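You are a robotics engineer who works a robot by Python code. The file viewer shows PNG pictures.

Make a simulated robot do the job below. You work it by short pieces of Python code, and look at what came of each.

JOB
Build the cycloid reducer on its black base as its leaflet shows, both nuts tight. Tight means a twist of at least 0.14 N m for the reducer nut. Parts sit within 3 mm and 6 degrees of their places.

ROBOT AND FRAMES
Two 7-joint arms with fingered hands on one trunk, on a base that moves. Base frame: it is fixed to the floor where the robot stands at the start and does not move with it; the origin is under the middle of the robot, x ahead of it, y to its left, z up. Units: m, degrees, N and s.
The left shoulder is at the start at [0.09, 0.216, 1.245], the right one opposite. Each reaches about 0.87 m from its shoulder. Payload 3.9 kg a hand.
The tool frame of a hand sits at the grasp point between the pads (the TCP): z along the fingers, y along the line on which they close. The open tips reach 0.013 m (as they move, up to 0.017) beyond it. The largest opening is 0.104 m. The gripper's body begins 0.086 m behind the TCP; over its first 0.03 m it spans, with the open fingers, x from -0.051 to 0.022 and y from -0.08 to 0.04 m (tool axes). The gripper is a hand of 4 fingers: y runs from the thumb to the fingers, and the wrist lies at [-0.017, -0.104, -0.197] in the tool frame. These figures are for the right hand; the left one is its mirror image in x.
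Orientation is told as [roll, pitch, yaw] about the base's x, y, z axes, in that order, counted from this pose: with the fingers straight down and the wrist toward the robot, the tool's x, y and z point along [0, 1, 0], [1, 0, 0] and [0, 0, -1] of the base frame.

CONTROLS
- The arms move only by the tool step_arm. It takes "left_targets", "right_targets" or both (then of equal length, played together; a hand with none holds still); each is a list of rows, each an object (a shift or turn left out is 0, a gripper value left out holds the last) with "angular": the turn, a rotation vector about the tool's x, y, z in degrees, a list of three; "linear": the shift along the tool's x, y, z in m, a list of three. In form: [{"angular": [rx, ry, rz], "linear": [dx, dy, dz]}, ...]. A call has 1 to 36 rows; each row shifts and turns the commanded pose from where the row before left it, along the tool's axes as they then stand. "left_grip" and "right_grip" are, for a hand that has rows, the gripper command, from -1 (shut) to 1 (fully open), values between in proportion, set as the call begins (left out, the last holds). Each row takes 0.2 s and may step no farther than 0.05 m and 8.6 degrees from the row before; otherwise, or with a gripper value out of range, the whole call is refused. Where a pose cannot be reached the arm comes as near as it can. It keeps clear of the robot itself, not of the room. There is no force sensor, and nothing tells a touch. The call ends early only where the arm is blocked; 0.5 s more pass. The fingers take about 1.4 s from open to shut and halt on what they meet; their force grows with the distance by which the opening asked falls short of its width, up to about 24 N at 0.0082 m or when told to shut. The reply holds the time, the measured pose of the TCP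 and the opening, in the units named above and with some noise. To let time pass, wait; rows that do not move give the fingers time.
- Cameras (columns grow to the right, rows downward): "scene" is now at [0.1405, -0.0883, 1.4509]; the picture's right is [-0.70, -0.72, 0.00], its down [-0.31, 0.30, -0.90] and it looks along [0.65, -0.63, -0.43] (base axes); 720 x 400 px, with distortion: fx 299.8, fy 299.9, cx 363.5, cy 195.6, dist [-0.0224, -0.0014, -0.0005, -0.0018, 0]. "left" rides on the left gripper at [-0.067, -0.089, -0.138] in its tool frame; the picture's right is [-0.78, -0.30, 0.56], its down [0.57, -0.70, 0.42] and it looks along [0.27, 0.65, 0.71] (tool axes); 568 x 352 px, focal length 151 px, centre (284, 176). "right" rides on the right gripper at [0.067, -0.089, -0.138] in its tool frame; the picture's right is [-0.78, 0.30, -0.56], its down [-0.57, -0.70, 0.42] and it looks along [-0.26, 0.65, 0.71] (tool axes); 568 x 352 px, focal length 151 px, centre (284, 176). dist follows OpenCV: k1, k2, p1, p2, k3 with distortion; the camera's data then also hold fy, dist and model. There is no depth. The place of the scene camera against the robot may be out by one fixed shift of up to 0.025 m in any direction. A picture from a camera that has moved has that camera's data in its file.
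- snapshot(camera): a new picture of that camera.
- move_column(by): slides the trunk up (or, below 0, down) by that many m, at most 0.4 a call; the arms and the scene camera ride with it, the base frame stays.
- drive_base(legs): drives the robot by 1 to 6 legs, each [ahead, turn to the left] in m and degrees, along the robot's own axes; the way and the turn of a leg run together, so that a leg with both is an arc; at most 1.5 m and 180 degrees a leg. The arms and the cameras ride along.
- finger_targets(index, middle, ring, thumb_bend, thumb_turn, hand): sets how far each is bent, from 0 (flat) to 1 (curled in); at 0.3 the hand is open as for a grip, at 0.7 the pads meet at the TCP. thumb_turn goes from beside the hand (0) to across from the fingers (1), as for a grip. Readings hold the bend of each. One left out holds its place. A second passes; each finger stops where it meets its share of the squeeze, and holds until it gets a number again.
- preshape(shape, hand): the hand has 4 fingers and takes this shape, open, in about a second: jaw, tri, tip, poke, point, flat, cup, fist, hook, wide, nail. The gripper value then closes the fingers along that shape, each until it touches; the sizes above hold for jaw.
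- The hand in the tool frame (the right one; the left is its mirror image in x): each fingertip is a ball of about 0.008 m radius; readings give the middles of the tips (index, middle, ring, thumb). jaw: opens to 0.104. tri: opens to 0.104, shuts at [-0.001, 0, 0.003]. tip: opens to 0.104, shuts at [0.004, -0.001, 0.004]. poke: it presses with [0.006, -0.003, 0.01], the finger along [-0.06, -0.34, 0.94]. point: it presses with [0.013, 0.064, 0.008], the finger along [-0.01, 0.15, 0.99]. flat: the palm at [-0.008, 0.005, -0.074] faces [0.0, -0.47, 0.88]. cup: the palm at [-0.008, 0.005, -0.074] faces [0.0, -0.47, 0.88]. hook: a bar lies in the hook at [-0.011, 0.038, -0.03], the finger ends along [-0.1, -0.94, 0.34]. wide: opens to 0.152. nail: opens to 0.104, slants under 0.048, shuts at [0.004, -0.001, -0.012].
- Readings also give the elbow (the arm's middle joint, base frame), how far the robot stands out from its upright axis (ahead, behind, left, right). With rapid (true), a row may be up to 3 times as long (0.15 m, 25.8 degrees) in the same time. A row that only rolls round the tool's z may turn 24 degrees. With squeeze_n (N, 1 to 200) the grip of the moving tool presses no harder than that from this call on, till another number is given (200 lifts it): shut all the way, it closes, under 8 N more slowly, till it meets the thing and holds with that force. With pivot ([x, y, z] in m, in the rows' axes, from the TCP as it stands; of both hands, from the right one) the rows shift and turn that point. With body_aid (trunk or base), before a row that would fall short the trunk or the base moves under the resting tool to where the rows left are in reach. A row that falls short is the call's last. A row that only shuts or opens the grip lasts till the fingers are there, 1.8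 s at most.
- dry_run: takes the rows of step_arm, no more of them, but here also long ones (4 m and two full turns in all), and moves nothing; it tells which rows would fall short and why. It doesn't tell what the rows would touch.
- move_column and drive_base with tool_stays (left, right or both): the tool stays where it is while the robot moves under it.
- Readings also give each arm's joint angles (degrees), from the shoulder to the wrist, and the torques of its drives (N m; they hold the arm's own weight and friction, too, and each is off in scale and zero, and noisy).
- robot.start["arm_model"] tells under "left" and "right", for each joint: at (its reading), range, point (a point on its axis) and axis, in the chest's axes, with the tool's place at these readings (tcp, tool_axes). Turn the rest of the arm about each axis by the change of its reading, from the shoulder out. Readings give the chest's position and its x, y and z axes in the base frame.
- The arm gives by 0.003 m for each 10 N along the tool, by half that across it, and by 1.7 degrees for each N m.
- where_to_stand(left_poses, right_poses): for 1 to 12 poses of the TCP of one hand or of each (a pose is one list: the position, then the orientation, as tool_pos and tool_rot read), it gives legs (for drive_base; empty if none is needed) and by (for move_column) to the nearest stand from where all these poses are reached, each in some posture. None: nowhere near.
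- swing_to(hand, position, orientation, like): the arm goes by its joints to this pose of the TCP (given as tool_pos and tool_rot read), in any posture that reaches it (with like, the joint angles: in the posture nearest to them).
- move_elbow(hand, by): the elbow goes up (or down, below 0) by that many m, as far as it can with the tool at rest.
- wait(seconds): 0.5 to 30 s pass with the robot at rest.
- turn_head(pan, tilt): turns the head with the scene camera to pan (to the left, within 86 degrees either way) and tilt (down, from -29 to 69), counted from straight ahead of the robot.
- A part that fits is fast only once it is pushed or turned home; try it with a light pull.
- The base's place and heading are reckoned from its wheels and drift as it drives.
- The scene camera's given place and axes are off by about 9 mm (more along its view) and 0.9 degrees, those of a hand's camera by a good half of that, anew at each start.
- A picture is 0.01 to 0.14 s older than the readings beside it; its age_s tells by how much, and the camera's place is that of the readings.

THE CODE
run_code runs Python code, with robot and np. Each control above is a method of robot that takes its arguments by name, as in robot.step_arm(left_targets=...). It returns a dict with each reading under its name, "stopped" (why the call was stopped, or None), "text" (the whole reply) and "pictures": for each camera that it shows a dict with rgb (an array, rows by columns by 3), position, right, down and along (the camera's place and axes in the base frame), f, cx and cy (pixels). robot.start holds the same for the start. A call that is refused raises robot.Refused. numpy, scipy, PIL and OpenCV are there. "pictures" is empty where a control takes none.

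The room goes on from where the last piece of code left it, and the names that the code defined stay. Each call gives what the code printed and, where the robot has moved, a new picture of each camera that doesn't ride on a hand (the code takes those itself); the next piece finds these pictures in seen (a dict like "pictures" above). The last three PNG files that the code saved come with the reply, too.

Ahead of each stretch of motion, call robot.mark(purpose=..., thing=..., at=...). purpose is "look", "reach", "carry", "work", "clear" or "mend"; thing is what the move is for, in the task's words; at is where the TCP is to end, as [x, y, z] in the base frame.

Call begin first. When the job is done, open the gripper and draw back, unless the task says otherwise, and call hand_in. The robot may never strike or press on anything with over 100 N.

Request:
begin()

```text
The code runs in /workdir/runs/start0.
time: 0.0
left_tool_pos: [0.605, 0.0018, 1.1466]
left_tool_rot: [0.0, 0.0, 0.1]
left_width: 0.1036
left_shape: jaw
left_bend: [0.3, 0.3, 0.3, 0.3, 0.98]
left_fingertips: [[-0.0121, 0.0591, 0.0029], [0.0109, 0.0592, 0.004], [0.0356, 0.0603, -0.0004], [0.0001, -0.0607, 0.0006]]
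left_joint angles: [99.5, 49.0, -74.5, 86.4, -105.4, 77.3, -118.9]
left_joint torques: [14.58, 5.89, 10.32, -3.02, 0.01, -0.57, -0.08]
left_elbow: [0.3415, 0.3207, 1.3293]
right_tool_pos: [0.388, -0.4664, 1.1629]
right_tool_rot: [0.0, 0.0, 0.0]
right_width: 0.1037
right_shape: jaw
right_bend: [0.3, 0.3, 0.3, 0.3, 0.98]
right_fingertips: [[0.0116, 0.0592, 0.0024], [-0.0111, 0.0595, 0.0041], [-0.035, 0.0593, 0.0003], [-0.0001, -0.0601, 0.0006]]
right_joint angles: [-6.5, 57.4, 49.7, 132.3, 74.7, -106.1, 14.8]
right_joint torques: [5.62, 11.24, 7.03, 1.69, -0.73, 0.66, -0.11]
right_elbow: [0.0624, -0.4777, 1.0869]
trunk travel left (down, up): [-0.675, 0.265]
robot x, y, heading: [-0.0017, -0.0024, -0.0]
stands out: [0.683, 0.243, 0.391, 0.549]
chest position: [-0.0007, -0.0006, 1.2214]
chest axes: [[1.0, 0.0, -0.0002], [0.0, 1.0, 0.0001], [0.0002, -0.0001, 1.0]]
head pan, tilt: [-44.3, 25.5]
at 0 s; pictures: scene
```

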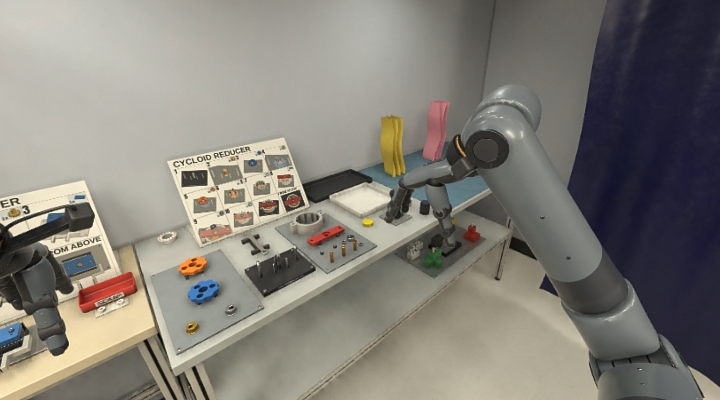

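```python
import cv2, json
from PIL import Image
print(robot.start.keys())
for k,v in robot.start.items():
    if k not in ('pictures','text'): print(k, v)
def save(name, img, s=1):
    im = Image.fromarray(img)
    if s!=1: im = im.resize((int(im.width*s), int(im.height*s)), Image.LANCZOS)
    im.save(name)
r = robot.snapshot(camera='scene')
p = r['pictures']['scene']
print({k:v for k,v in p.items() if k!='rgb'})
save('scene.png', p['rgb'], 2)
r = robot.snapshot(camera='left'); save('l.png', r['pictures']['left']['rgb'], 2)
r = robot.snapshot(camera='right'); save('r.png', r['pictures']['right']['rgb'], 2)
print({k:v for k,v in r['pictures']['right'].items() if k!='rgb'})
```

```text
dict_keys(['stopped', 'text', 'time', 'left_tool_pos', 'left_tool_rot', 'left_width', 'left_shape', 'left_bend', 'left_fingertips', 'left_joint angles', 'left_joint torques', 'left_elbow', 'right_tool_pos', 'right_tool_rot', 'right_width', 'right_shape', 'right_bend', 'right_fingertips', 'right_joint angles', 'right_joint torques', 'right_elbow', 'trunk travel left (down, up)', 'robot x, y, heading', 'stands out', 'chest position', 'chest axes', 'head pan, tilt', 'pictures', 'arm_model'])
stopped None
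time 0.0
left_tool_pos [0.605, 0.0018, 1.1466]
left_tool_rot [0.0, 0.0, 0.1]
left_width 0.1036
left_shape jaw
left_bend [0.3, 0.3, 0.3, 0.3, 0.98]
left_fingertips [[-0.0121, 0.0591, 0.0029], [0.0109, 0.0592, 0.004], [0.0356, 0.0603, -0.0004], [0.0001, -0.0607, 0.0006]]
left_joint angles [99.5, 49.0, -74.5, 86.4, -105.4, 77.3, -118.9]
left_joint torques [14.58, 5.89, 10.32, -3.02, 0.01, -0.57, -0.08]
left_elbow [0.3415, 0.3207, 1.3293]
right_tool_pos [0.388, -0.4664, 1.1629]
right_tool_rot [0.0, 0.0, 0.0]
right_width 0.1037
right_shape jaw
right_bend [0.3, 0.3, 0.3, 0.3, 0.98]
right_fingertips [[0.0116, 0.0592, 0.0024], [-0.0111, 0.0595, 0.0041], [-0.035, 0.0593, 0.0003], [-0.0001, -0.0601, 0.0006]]
right_joint angles [-6.5, 57.4, 49.7, 132.3, 74.7, -106.1, 14.8]
right_joint torques [5.62, 11.24, 7.03, 1.69, -0.73, 0.66, -0.11]
right_elbow [0.0624, -0.4777, 1.0869]
trunk travel left (down, up) [-0.675, 0.265]
robot x, y, heading [-0.0017, -0.0024, -0.0]
stands out [0.683, 0.243, 0.391, 0.549]
chest position [-0.0007, -0.0006, 1.2214]
chest axes [[1.0, 0.0, -0.0002], [0.0, 1.0, 0.0001], [0.0002, -0.0001, 1.0]]
head pan, tilt [-44.3, 25.5]
arm_model {'left': {'at': [99.49, 49.01, -74.53, 86.35, -105.44, 77.27, -118.91], 'range': [[-66.0, 170.0], [-23.0, 147.0], [-147.0, 147.0], [2.0, 144.0], [-164.0, 164.0], [-115.0, 115.0], [-172.0, 172.0]], 'point': [[0.0698, 0.1537, 0.0001], [0.0901, 0.2161, 0.0229], [0.1628, 0.2562, 0.0481], [0.346, 0.3235, 0.1094], [0.4256, 0.2458, 0.1296], [0.5007, 0.0181, 0.1221], [0.5338, 0.0182, 0.0782]], 'axis': [[0.0, -0.9554, -0.2954], [-0.165, -0.2914, 0.9423], [-0.8381, -0.4623, -0.2897], [0.2978, 0.0574, -0.9529], [-0.5095, 0.8537, -0.1078], [0.6989, 0.4837, 0.5269], [-0.6019, -0.0002, 0.7986]], 'slides': [False, False, False, False, False, False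, False], 'tcp': [0.6052, 0.0014, -0.0744], 'tool_axes': [[-0.0004, 1.0, -0.0001], [1.0, 0.0004, 0.0001], [0.0001, -0.0001, -1.0]]}, 'right': {'at': [-6.5, 57.38, 49.71, 132.31, 74.69, -106.12, 14.8], 'range': [[-66.0, 170.0], [-23.0, 147.0], [-147.0, 147.0], [2.0, 144.0], [-164.0, 164.0], [-115.0, 115.0], [-172.0, 172.0]], 'point': [[0.0698, -0.1534, 0.0001], [0.0675, -0.2229, 0.0002], [0.06, -0.2958, -0.0461], [0.0633, -0.4789, -0.1373], [0.138, -0.4794, -0.0525], [0.2838, -0.4821, 0.138], [0.3169, -0.4821, 0.094]], 'axis': [[0.0, -0.9553, 0.2956], [-0.9936, 0.0335, 0.1081], [-0.0864, -0.8409, -0.5342], [-0.7106, -0.3238, 0.6246], [0.5746, 0.2453, 0.7808], [0.204, -0.9668, 0.1537], [0.6019, 0.0001, -0.7986]], 'slides': [False, False, False, False, False, False, False], 'tcp': [0.3882, -0.4652, -0.0586], 'tool_axes': [[0.0, 1.0, 0.0], [1.0, 0.0, 0.0001], [0.0001, 0.0, -1.0]]}}
{'position': array([ 0.1405, -0.0883,  1.4509]), 'right': array([-0.6987, -0.7154,  0.    ]), 'down': array([-0.3077,  0.3004, -0.9028]), 'along': array([ 0.6459, -0.6308, -0.43  ]), 'f': 299.8, 'cx': 363.5, 'cy': 195.6, 'fy': 299.9, 'dist': array([-0.0224, -0.0014, -0.0005, -0.0018,  0.    ]), 'model': 'radial', 'age_s': 0.029}
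{'position': array([ 0.2995, -0.3984,  1.3011]), 'right': array([ 0.2962, -0.7763,  0.5565]), 'down': array([-0.7017, -0.5721, -0.4247]), 'along': array([ 0.6481, -0.2648, -0.7141]), 'f': 150.9, 'cx': 284.0, 'cy': 176.0, 'age_s': 0.046}
at 0 s; pictures: scene.png, l.png, r.png
```

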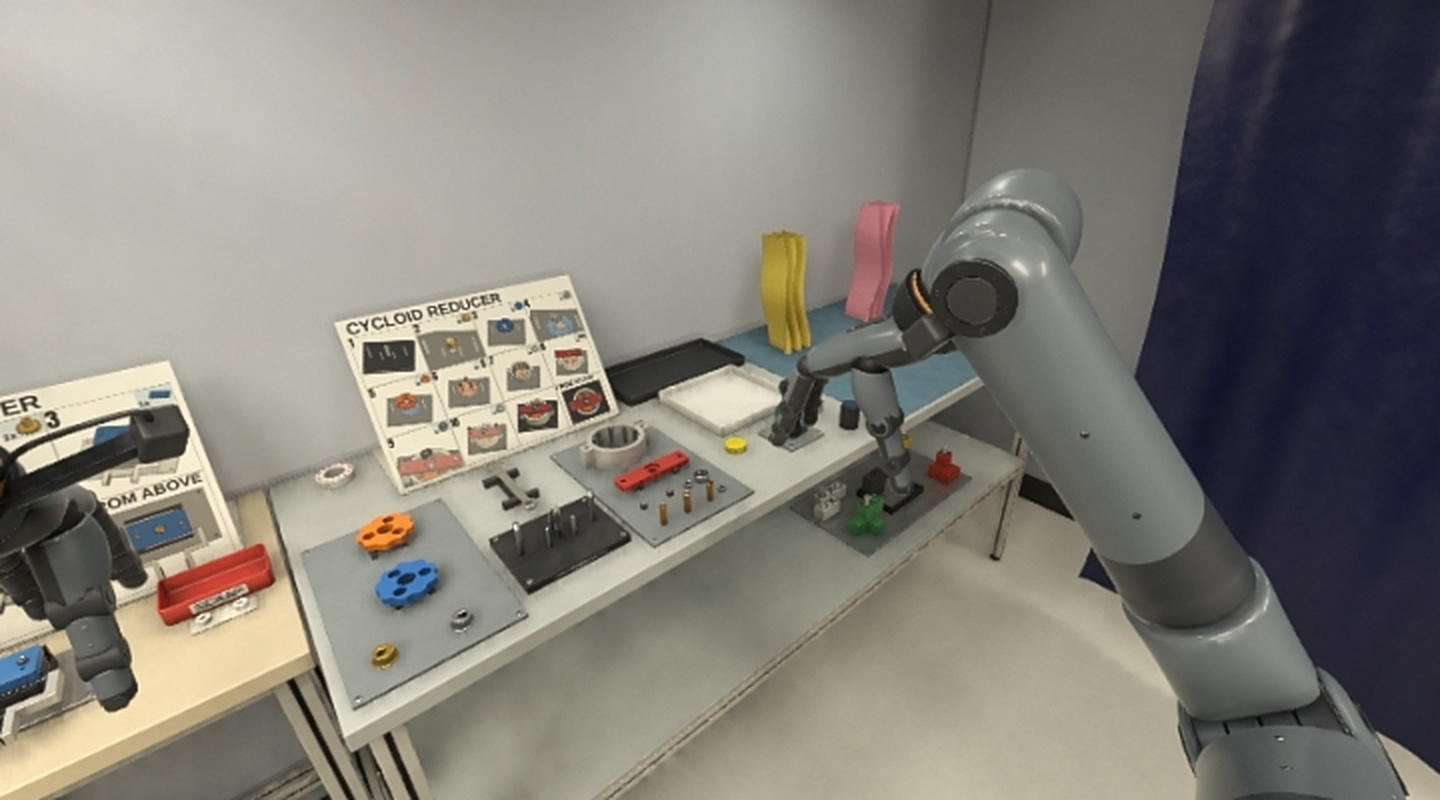

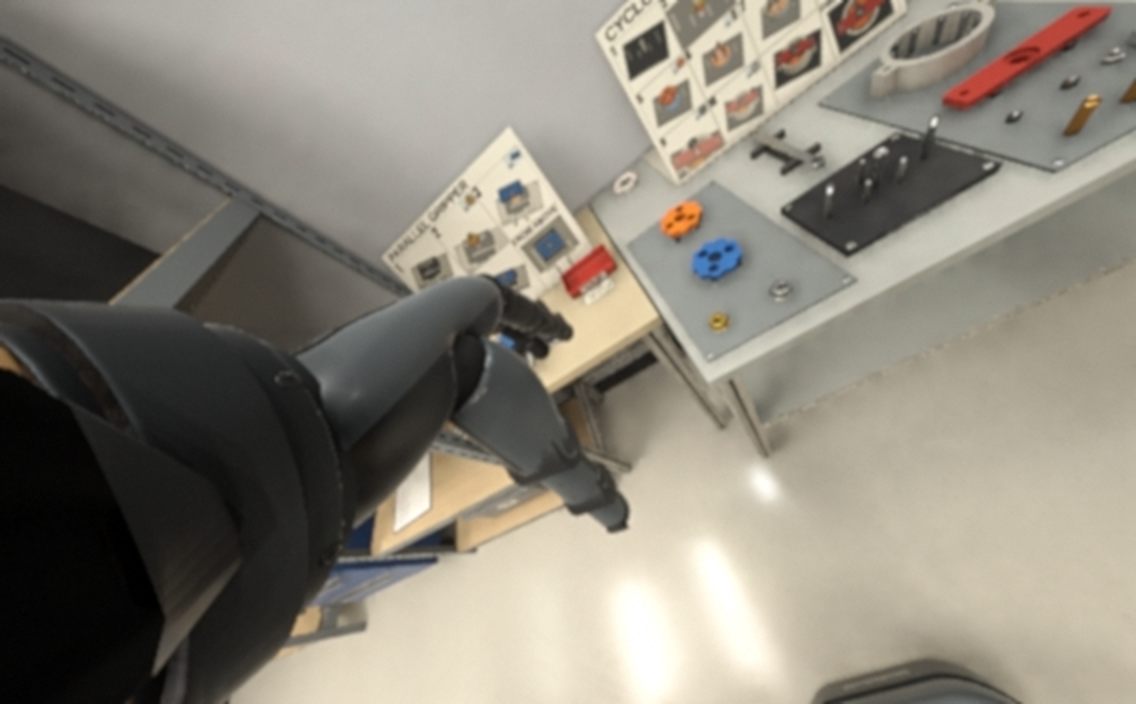

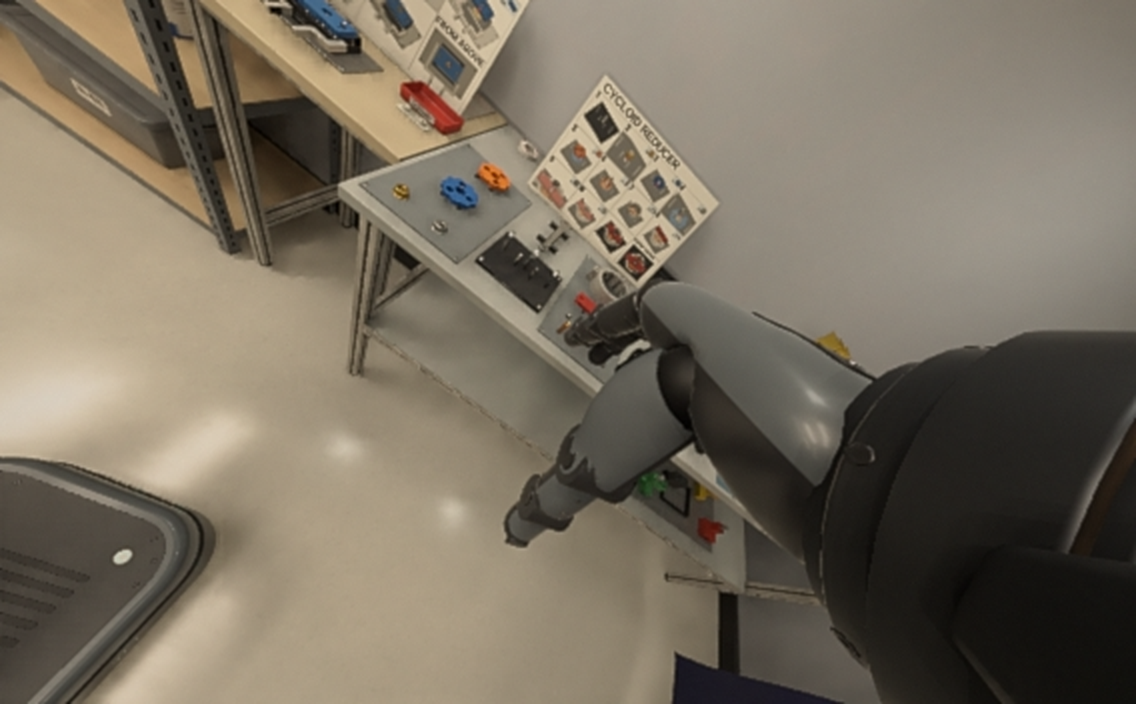

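```python
from scipy.spatial.transform import Rotation as Rot
def snap(c):
    return robot.snapshot(camera=c)['pictures'][c]
def Kof(p): return np.array([[p['f'],0,p['cx']],[0,p.get('fy',p['f']),p['cy']],[0,0,1.]])
def Rof(p): return np.array([p['right'],p['down'],p['along']],float)
def ray(p,u,v):
    d=p.get('dist',None)
    xy=cv2.undistortPoints(np.array([[[u,v]]],float),Kof(p),None if d is None else np.array(d,float))[0,0]
    w=Rof(p).T@np.array([xy[0],xy[1],1.]); return np.array(p['position'],float), w/np.linalg.norm(w)
def proj(p,X):
    X=np.atleast_2d(np.array(X,float)); c=(X-np.array(p['position']))@Rof(p).T
    d=p.get('dist',None)
    uv,_=cv2.projectPoints(c,np.zeros(3),np.zeros(3),Kof(p),None if d is None else np.array(d,float))
    return uv[:,0]
def onz(p,u,v,z):
    o,w=ray(p,u,v); return o+w*(z-o[2])/w[2]
def tri(obs):
    A=np.zeros((3,3));b=np.zeros(3); rs=[]
    for p,u,v in obs:
        o,w=ray(p,u,v); M=np.eye(3)-np.outer(w,w); A+=M;b+=M@o; rs.append((o,M))
    X=np.linalg.solve(A,b); return X,[round(float(np.linalg.norm(M@(X-o))),4) for o,M in rs]
def crop(name,img,x0,y0,x1,y1,s):
    im=Image.fromarray(img).crop((x0,y0,x1,y1)).resize((int((x1-x0)*s),int((y1-y0)*s)),Image.BICUBIC); im.save(name)
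S0=snap('scene');L0=snap('left');R0=snap('right')
pts={'brass':((384,656),(718,322),(401,191)),'steel':((461,620),(780,291),(439,227)),'blue':((407,581),(717,258),(459,192)),'orange':((386,531),(681,218),(493,177)),
'corner':((349,738),(709,379),(339,187)),'leafTL':((335,322),(596,37),(606,74)),'leafBL':((403,493),(680,184),(528,186))}
for k,(a,b,c) in pts.items():
    X,e=tri([(S0,a[0]/2,a[1]/2),(L0,b[0]/2,b[1]/2),(R0,c[0]/2,c[1]/2)]); print(k,X.round(3),e)
crop('a.png',S0['rgb'],160,130,320,255,8)
crop('b.png',S0['rgb'],140,200,420,370,5)
```

```text
brass [ 0.765 -0.145  0.875] [0.0045, 0.0018, 0.0034]
steel [ 0.753 -0.23   0.874] [0.0075, 0.0038, 0.005]
blue [ 0.854 -0.205  0.888] [0.0065, 0.0023, 0.0045]
orange [ 0.98  -0.219  0.887] [0.0078, 0.002, 0.0059]
corner [ 0.703 -0.085  0.856] [0.002, 0.0032, 0.0049]
leafTL [ 1.252 -0.281  1.122] [0.0122, 0.011, 0.0016]
leafBL [ 1.092 -0.277  0.867] [0.0105, 0.0039, 0.0066]
at 0 s; pictures: a.png, b.png
```

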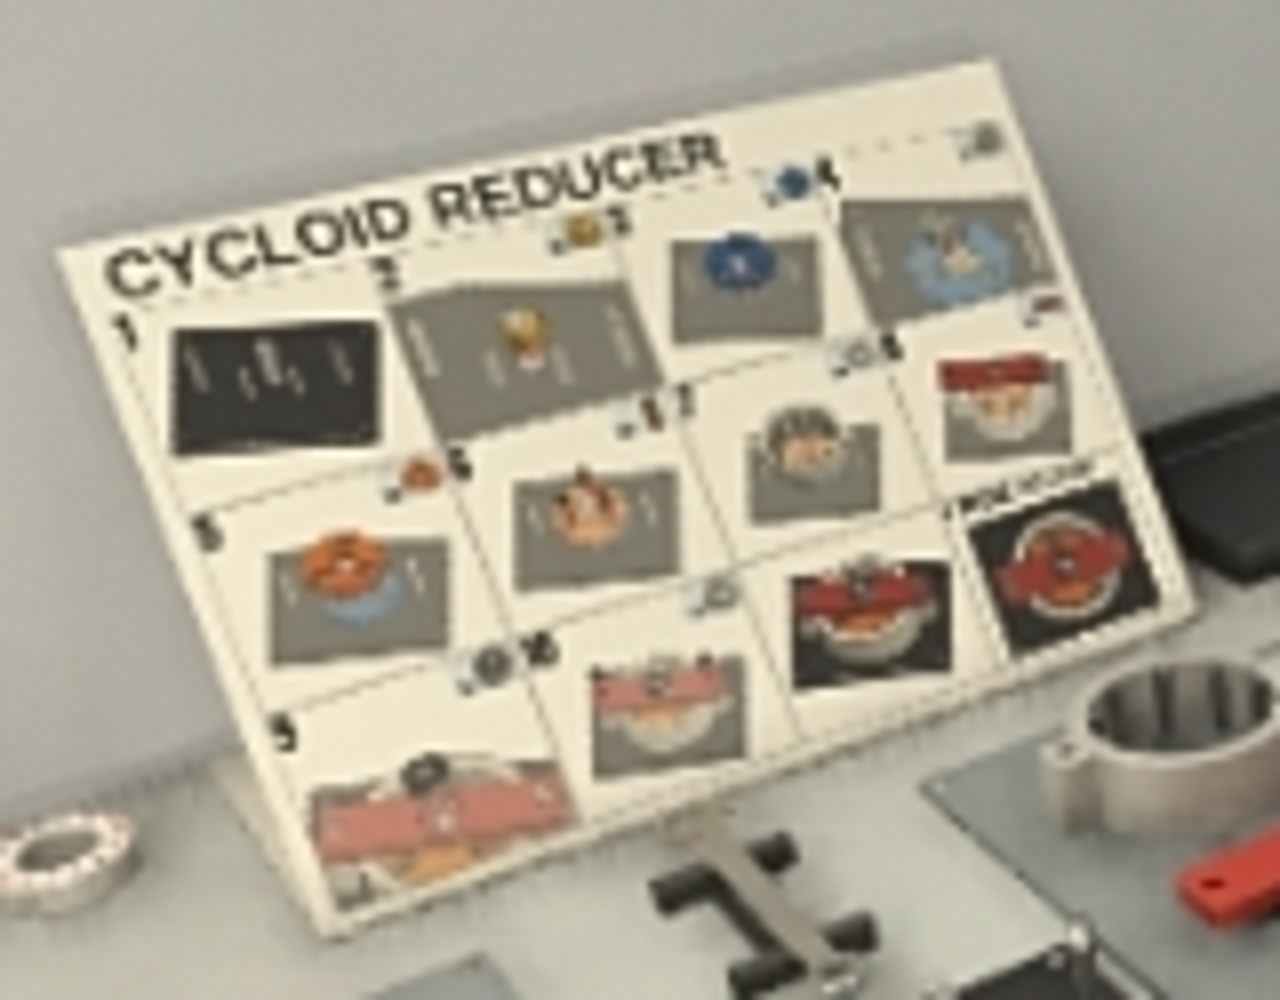

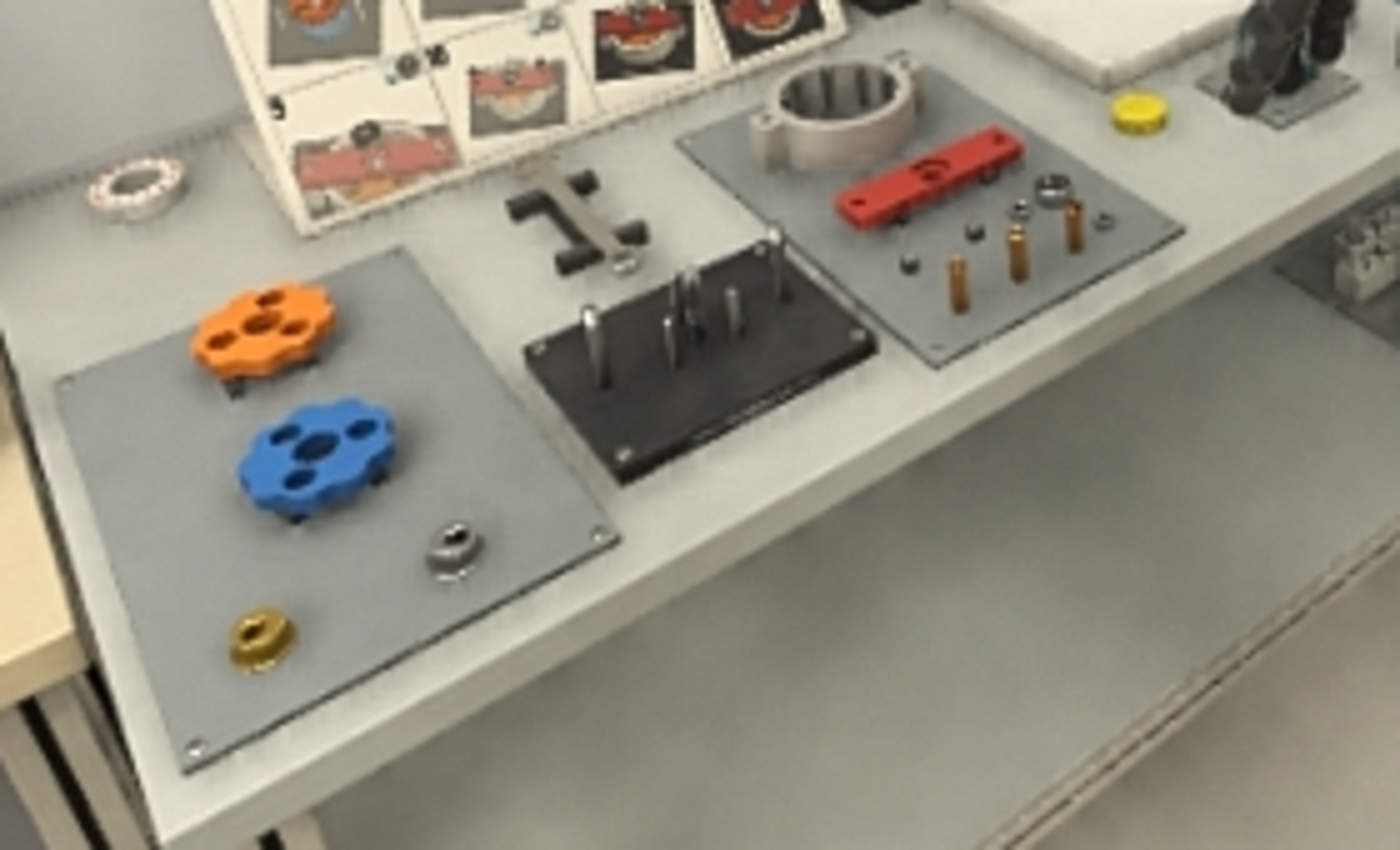

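```python
def cb(u,v): return (140+u/5,200+v/5)
for k,(u,v,z) in {'edge0':(165,843,.857),'edge1':(700,530,.857),'edge2':(1390,165,.857),'baseFL':(622,470,.868),'baseFR':(877,340,.868),'baseBL':(525,350,.868),'baseBR':(765,235,.868),
 'ring':(835,95,.895),'bar':(930,170,.88),'bush1':(958,310,.86),'bush3':(1075,250,.86),'bearing':(1053,190,.865),'wrench':(625,262,.875),'matRF':(1185,230,.86),'matRB':(680,140,.86)}.items():
    print(k,onz(S0,*cb(u,v),z).round(3))
for k,(u,v) in {'leafBR':(620,412),'leafBL':(403,493)}.items(): print(k,onz(S0,u/2,v/2,0.862).round(3))
print('shelf', onz(S0,600/2,799/2,0.3).round(3), onz(S0,1020/2,465/2,0.3).round(3))
print(robot.start['text'])
```

```text
edge0 [ 0.707 -0.084  0.857]
edge1 [ 0.706 -0.337  0.857]
edge2 [ 0.666 -0.88   0.857]
baseFL [ 0.762 -0.324  0.868]
baseFR [ 0.755 -0.487  0.868]
baseBL [ 0.894 -0.331  0.868]
baseBR [ 0.895 -0.498  0.868]
ring [ 0.977 -0.613  0.895]
bar [ 0.866 -0.614  0.88 ]
bush1 [ 0.752 -0.546  0.86 ]
bush3 [ 0.747 -0.641  0.86 ]
bearing [ 0.805 -0.674  0.865]
wrench [ 0.923 -0.412  0.875]
matRF [ 0.712 -0.71   0.86 ]
matRB [ 1.055 -0.524  0.86 ]
leafBR [ 1.111 -0.717  0.862]
leafBL [ 1.121 -0.281  0.862]
shelf [ 0.779 -0.385  0.3  ] [ 0.699 -2.097  0.3  ]
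time: 0.0
left_tool_pos: [0.605, 0.0018, 1.1466]
left_tool_rot: [0.0, 0.0, 0.1]
left_width: 0.1036
left_shape: jaw
left_bend: [0.3, 0.3, 0.3, 0.3, 0.98]
left_fingertips: [[-0.0121, 0.0591, 0.0029], [0.0109, 0.0592, 0.004], [0.0356, 0.0603, -0.0004], [0.0001, -0.0607, 0.0006]]
left_joint angles: [99.5, 49.0, -74.5, 86.4, -105.4, 77.3, -118.9]
left_joint torques: [14.58, 5.89, 10.32, -3.02, 0.01, -0.57, -0.08]
left_elbow: [0.3415, 0.3207, 1.3293]
right_tool_pos: [0.388, -0.4664, 1.1629]
right_tool_rot: [0.0, 0.0, 0.0]
right_width: 0.1037
right_shape: jaw
right_bend: [0.3, 0.3, 0.3, 0.3, 0.98]
right_fingertips: [[0.0116, 0.0592, 0.0024], [-0.0111, 0.0595, 0.0041], [-0.035, 0.0593, 0.0003], [-0.0001, -0.0601, 0.0006]]
right_joint angles: [-6.5, 57.4, 49.7, 132.3, 74.7, -106.1, 14.8]
right_joint torques: [5.62, 11.24, 7.03, 1.69, -0.73, 0.66, -0.11]
right_elbow: [0.0624, -0.4777, 1.0869]
trunk travel left (down, up): [-0.675, 0.265]
robot x, y, heading: [-0.0017, -0.0024, -0.0]
stands out: [0.683, 0.243, 0.391, 0.549]
chest position: [-0.0007, -0.0006, 1.2214]
chest axes: [[1.0, 0.0, -0.0002], [0.0, 1.0, 0.0001], [0.0002, -0.0001, 1.0]]
head pan, tilt: [-44.3, 25.5]
at 0 s; pictures: none, as the robot has not moved
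```

```python
X,e=tri([(R0,122/2,556/2),(R0,122/2,556/2+1e-3)]) if False else (None,None)
for z in (0.1,0.2,0.3):
    print(z,[onz(R0,u/2,v/2,z).round(3) for u,v in [(205,540),(100,475),(100,640)]],[onz(L0,u/2,v/2,z).round(3) for u,v in [(820,690),(930,662),(1015,700)]])
AM=robot.start['arm_model']
def fk(hand,q):
    m=AM[hand]; T=np.eye(4); pts=[]
    for i in range(7):
        a=np.array(m['axis'][i]);a/=np.linalg.norm(a);p=np.array(m['point'][i])
        pts.append((T[:3,:3]@p+T[:3,3],T[:3,:3]@a))
        R=Rot.from_rotvec(a*np.radians(q[i]-m['at'][i])).as_matrix()
        M=np.eye(4);M[:3,:3]=R;M[:3,3]=p-R@p;T=T@M
    Tt=np.eye(4);Tt[:3,:3]=np.array(m['tool_axes']).T;Tt[:3,3]=m['tcp']
    return T@Tt,pts
R00=np.array([[0,1,0],[1,0,0],[0,0,-1.]]).T
def rpy2R(r): return Rot.from_euler('xyz',r,degrees=True).as_matrix()@R00
def R2rpy(R): return Rot.from_matrix(R@R00.T).as_euler('xyz',degrees=True)
print(robot.where_to_stand(left_poses=[[0.765,-0.145,0.875,0,0,0],[0.98,-0.22,0.885,0,0,0],[0.81,-0.4,0.9,0,0,-60],[0.81,-0.4,0.9,0,0,0]],right_poses=[[0.96,-0.6,0.88,0,0,0],[0.74,-0.54,0.88,0,0,0],[0.81,-0.4,0.9,0,0,0],[0.81,-0.4,0.9,0,0,90]])['text'])
```

```text
0.1 [array([ 0.194, -0.171,  0.1  ]), array([0.233, 0.086, 0.1  ]), array([ 0.008, -0.16 ,  0.1  ])] [array([0.242, 0.118, 0.1  ]), array([ 0.239, -0.117,  0.1  ]), array([ 0.167, -0.198,  0.1  ])]
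0.2 [array([ 0.202, -0.19 ,  0.2  ]), array([0.238, 0.046, 0.2  ]), array([ 0.032, -0.18 ,  0.2  ])] [array([0.265, 0.103, 0.2  ]), array([ 0.262, -0.113,  0.2  ]), array([ 0.197, -0.187,  0.2  ])]
0.3 [array([ 0.211, -0.209,  0.3  ]), array([0.244, 0.005, 0.3  ]), array([ 0.057, -0.2  ,  0.3  ])] [array([0.288, 0.087, 0.3  ]), array([ 0.285, -0.109,  0.3  ]), array([ 0.226, -0.175,  0.3  ])]
legs: [[0.0, -31.0], [0.4373, 0.0], [0.0, 31.0]]
by: 0.0
at 0 s; pictures: scene
```

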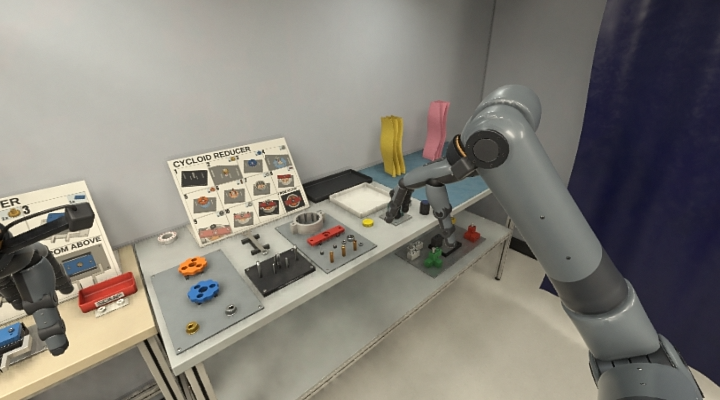

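```python
from scipy.optimize import least_squares
def ik(hand,pos,R,q0,chest,w=0.002):
    rg=np.array(AM[hand]['range']); pos=np.array(pos)-np.array(chest)
    q0=np.clip(q0,rg[:,0]+2.1,rg[:,1]-2.1)
    def f(q):
        T,_=fk(hand,q)
        return np.r_[(T[:3,3]-pos)*100,Rot.from_matrix(T[:3,:3]@R.T).as_rotvec()*20,(q-q0)*w]
    s=least_squares(f,q0,bounds=(rg[:,0]+2,rg[:,1]-2),max_nfev=30)
    return s.x,np.linalg.norm(s.fun[:3])*10,np.degrees(np.linalg.norm(s.fun[3:6])/20)
import time
t=time.time()
qR=np.array(AM['right']['at'])
def yawrange(hand,pos,chest,q0):
    q,e,a=ik(hand,pos,rpy2R([0,0,0]),q0,chest); q,e,a=ik(hand,pos,rpy2R([0,0,0]),q,chest)
    if e>1 or a>1: return None
    out=[]
    for sg in (-1,1):
        qq=q.copy();last=0
        for y in range(15,200,15):
            qq,e,a=ik(hand,pos,rpy2R([0,0,sg*y]),qq,chest)
            if e>1 or a>1: break
            last=sg*y
        out.append(last)
    return out,q.round(0)
for x0 in (0.30,0.37):
  for dz in (0,-0.1):
    ch=[x0,-0.40,1.2214+dz]
    print(x0,dz,[yawrange('right',p,ch,qR) for p in ([0.81,-0.345,0.91],[0.81,-0.465,0.91],[0.98,-0.6,0.88],[0.745,-0.6,0.87])])
print(time.time()-t)
```

```text
0.3 0 [([-75, 195], array([ 51.,  28., -71., 111.,  19., -91.,  86.])), ([-60, 195], array([ 21.,  29., -46., 121.,   5., -90.,  58.])), ([-105, 90], array([ 33.,  33., -33.,  88.,  23., -67.,  39.])), ([-90, 195], array([-10.,  33., -26., 134.,   2., -77.,  38.]))]
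0.3 -0.1 [([-105, 195], array([ 64.,  32., -67., 118.,  35., -98.,  89.])), ([-120, 195], array([  38.,   39.,  -46.,  129.,   24., -101.,   67.])), ([-120, 105], array([ 41.,  40., -33.,  96.,  33., -78.,  41.])), ([-60, 195], array([ -2.,  21., -18., 142.,   4., -99.,  27.]))]
0.37 0 [([-45, 195], array([  36.,   22.,  -68.,  119.,    4., -101.,   80.])), ([-60, 195], array([ 14.,  33., -51., 132.,  -1., -95.,  62.])), ([-150, 165], array([ 21.,  36., -30., 105.,  18., -73.,  41.])), ([-90, 195], array([-29.,  13., -24., 142., -11., -76.,  19.]))]
0.37 -0.1 [([-105, 195], array([  48.,   23.,  -62.,  127.,   19., -113.,   83.])), ([-60, 195], array([  25.,   28.,  -44.,  139.,    8., -112.,   59.])), ([-90, 195], array([ 28.,  38., -24., 112.,  26., -86.,  40.])), None]
24.728524208068848
at 0 s; pictures: none, as the robot has not moved
```

```python
from scipy.optimize import fsolve
def endp(v):
    th,s=v;a=0.08;t=np.radians(th);c=a*np.sin(t/2)/(t/2)
    return [2*c*np.cos(t/2)+s*np.cos(t)-0.33,-2*c*np.sin(t/2)-s*np.sin(t)+0.40]
th,s=fsolve(endp,[55,0.35]);print(th,s)
robot.mark(purpose='reach',thing='the bench with the cycloid reducer parts',at=[0.935,-0.40,1.147])
r=robot.drive_base(legs=[[0.08,-float(th)],[float(s),0],[0.08,float(th)]])
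print(r['stopped'])
r=robot.turn_head(pan=0,tilt=42)
print(r['text'])
S1=snap('scene');L1=snap('left');R1=snap('right')
save('scene.png',S1['rgb'],2);save('l.png',L1['rgb'],2);save('r.png',R1['rgb'],2)
```

```text
58.81056278186711 0.3797326627199738
None
time: 9.3
left_tool_pos: [0.9382, -0.4274, 1.1481]
left_tool_rot: [0.0, 0.0, -1.7]
left_width: 0.1036
left_shape: jaw
left_bend: [0.3, 0.3, 0.3, 0.3, 0.98]
left_fingertips: [[-0.0121, 0.0591, 0.0029], [0.0109, 0.0592, 0.004], [0.0356, 0.0603, -0.0004], [0.0001, -0.0607, 0.0006]]
left_joint angles: [99.5, 49.0, -74.5, 86.3, -105.4, 77.3, -119.0]
left_joint torques: [14.73, 5.38, 10.54, -2.4, 0.02, -0.62, -0.16]
left_elbow: [0.6891, -0.0968, 1.3326]
right_tool_pos: [0.7049, -0.8867, 1.1623]
right_tool_rot: [-0.1, 0.0, -1.9]
right_width: 0.1037
right_shape: jaw
right_bend: [0.3, 0.3, 0.3, 0.3, 0.98]
right_fingertips: [[0.0116, 0.0592, 0.0024], [-0.0111, 0.0595, 0.0041], [-0.0342, 0.0598, -0.0002], [-0.0001, -0.0601, 0.0006]]
right_joint angles: [-6.5, 57.4, 49.7, 132.3, 74.7, -106.1, 14.8]
right_joint torques: [5.59, 11.52, 7.08, 1.83, -0.68, 0.65, -0.11]
right_elbow: [0.38, -0.8883, 1.0867]
trunk travel left (down, up): [-0.675, 0.265]
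robot x, y, heading: [0.3295, -0.4051, -1.9]
stands out: [0.683, 0.241, 0.391, 0.549]
chest position: [0.3327, -0.4084, 1.221]
chest axes: [[0.9995, -0.0324, -0.0002], [0.0324, 0.9995, 0.0001], [0.0002, -0.0001, 1.0]]
head pan, tilt: [-0.1, 42.0]
at 9 s; pictures: scene, scene.png, l.png, r.png
```

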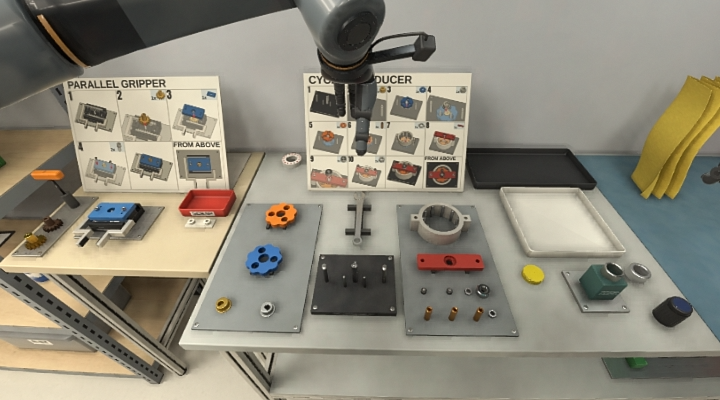

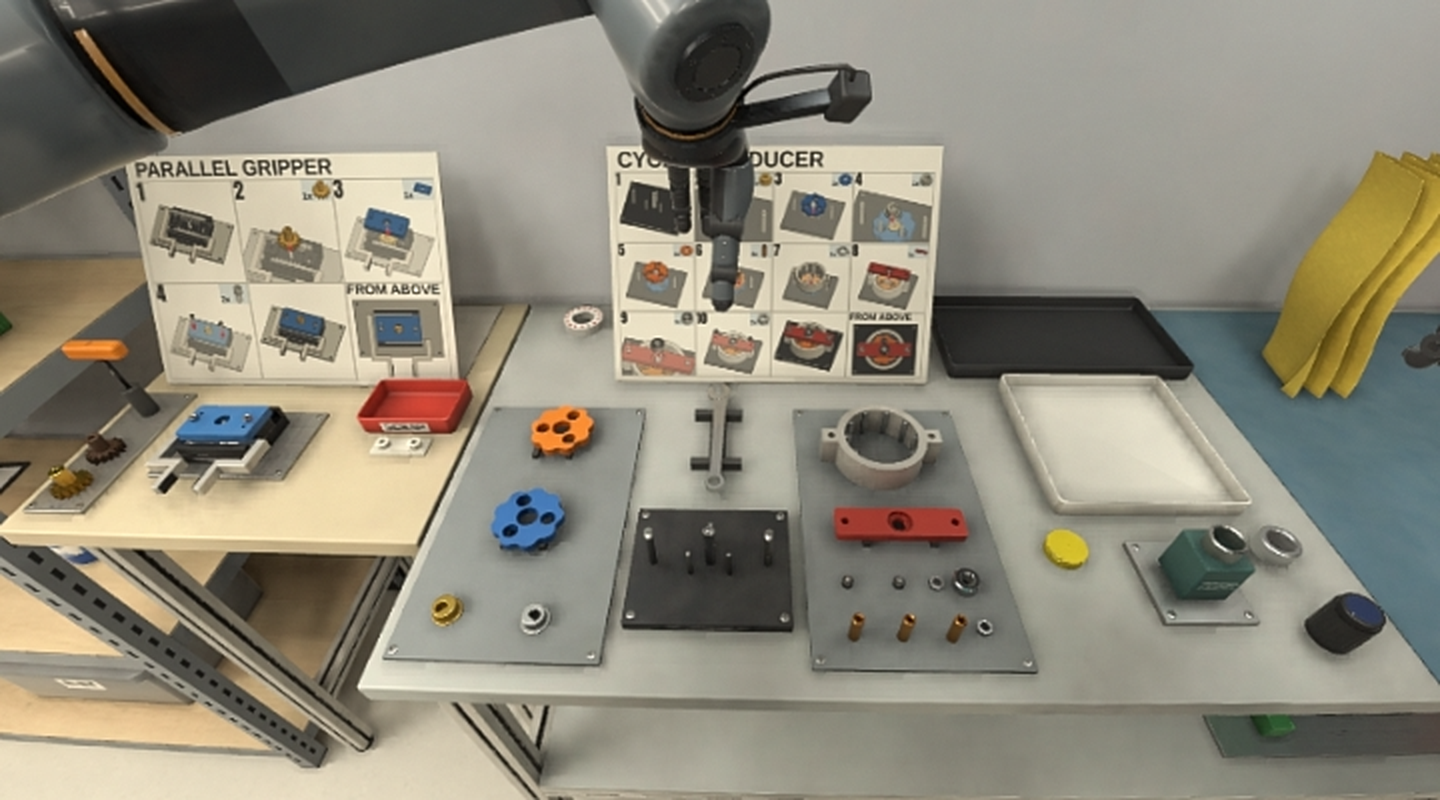

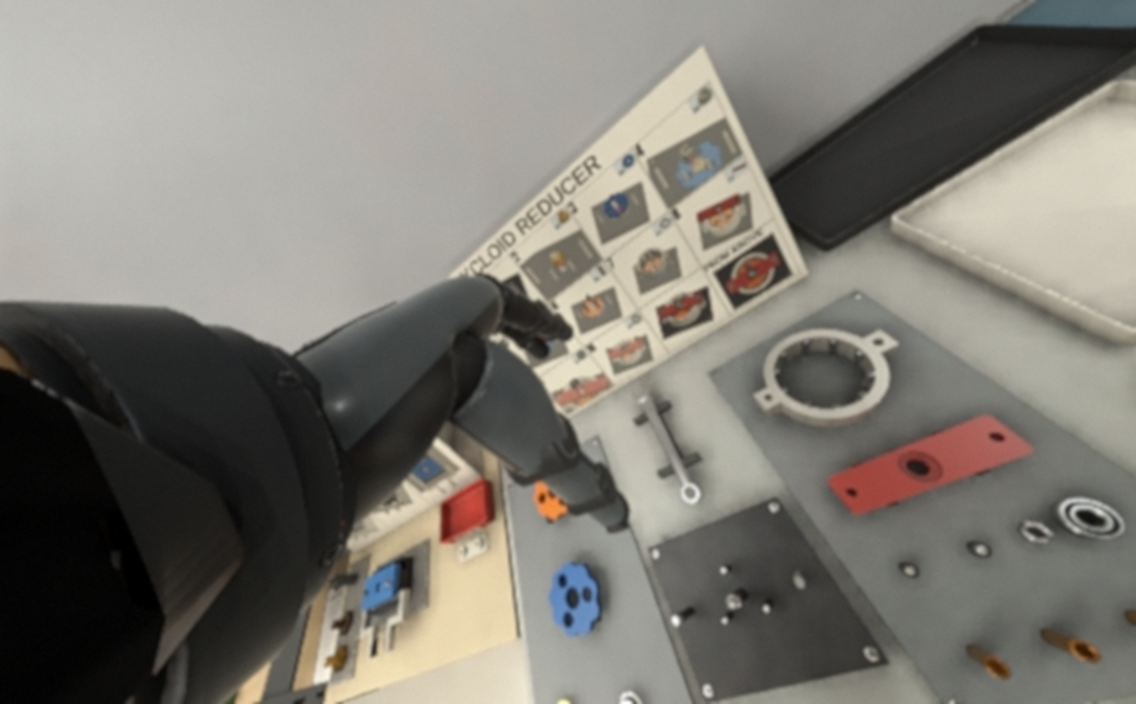

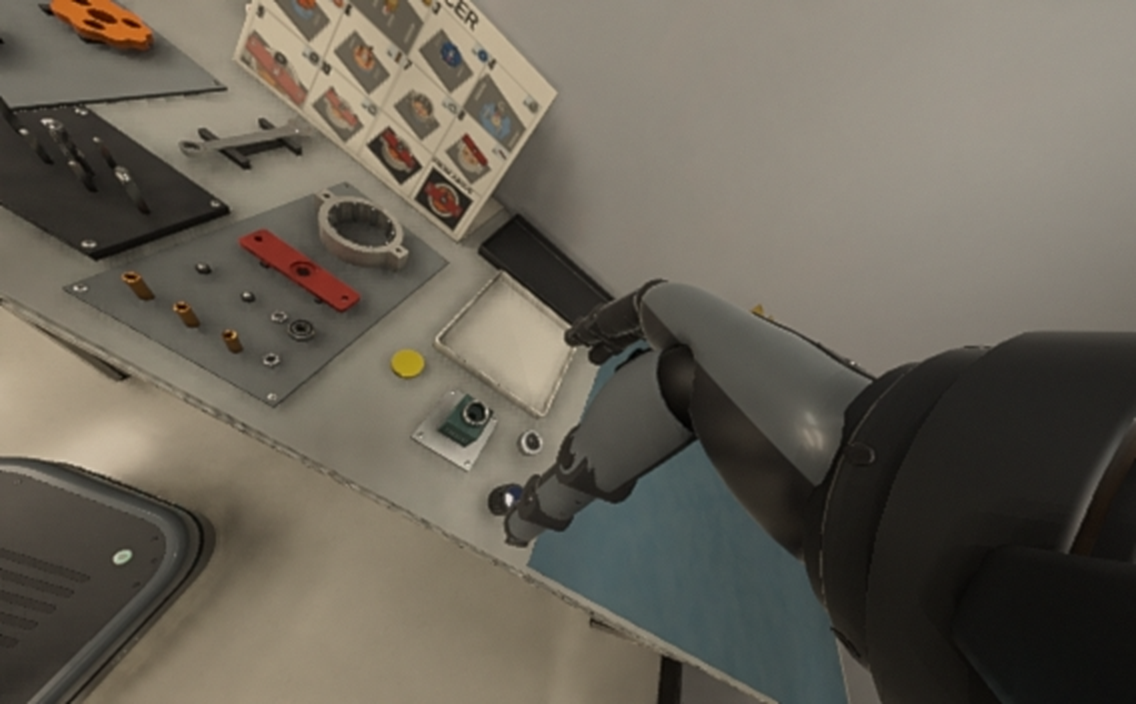

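```python
def snapn(c,n=8):
    ps=[snap(c) for _ in range(n)]
    p=dict(ps[0]); p['f32']=np.mean([q['rgb'].astype(np.float32) for q in ps],0); p['rgb']=p['f32'].round().astype(np.uint8)
    for k in ('position','right','down','along'): p[k]=np.mean([q[k] for q in ps],0)
    U,_,Vt=np.linalg.svd(Rof(p)); R=U@Vt; p['right'],p['down'],p['along']=R
    p['sd']=(np.std([q['position'] for q in ps],0),np.std([q['rgb'].astype(np.float32) for q in ps],0).mean()); p['cam']=c
    return p
t=time.time()
S1=snapn('scene');L1=snapn('left');R1=snapn('right')
print(time.time()-t,S1['sd'],L1['sd'],R1['sd'])
def crop(name,img,x0,y0,x1,y1,s):
    im=Image.fromarray(img).crop((x0,y0,x1,y1)).resize((int((x1-x0)*s),int((y1-y0)*s)),Image.LANCZOS); im.save(name)
crop('a.png',S1['rgb'],295,65,480,200,8)
crop('b.png',S1['rgb'],180,185,530,345,4.5)
crop('c.png',L1['rgb'],260,140,568,352,5)
```

```text
8.677252292633057 (array([1.11022302e-16, 5.55111512e-17, 2.22044605e-16]), np.float32(0.72189337)) (array([0.00000000e+00, 5.55111512e-17, 0.00000000e+00]), np.float32(5.1138396)) (array([0.00000000e+00, 2.22044605e-16, 0.00000000e+00]), np.float32(3.3070152))
at 9 s; pictures: a.png, b.png, c.png
```

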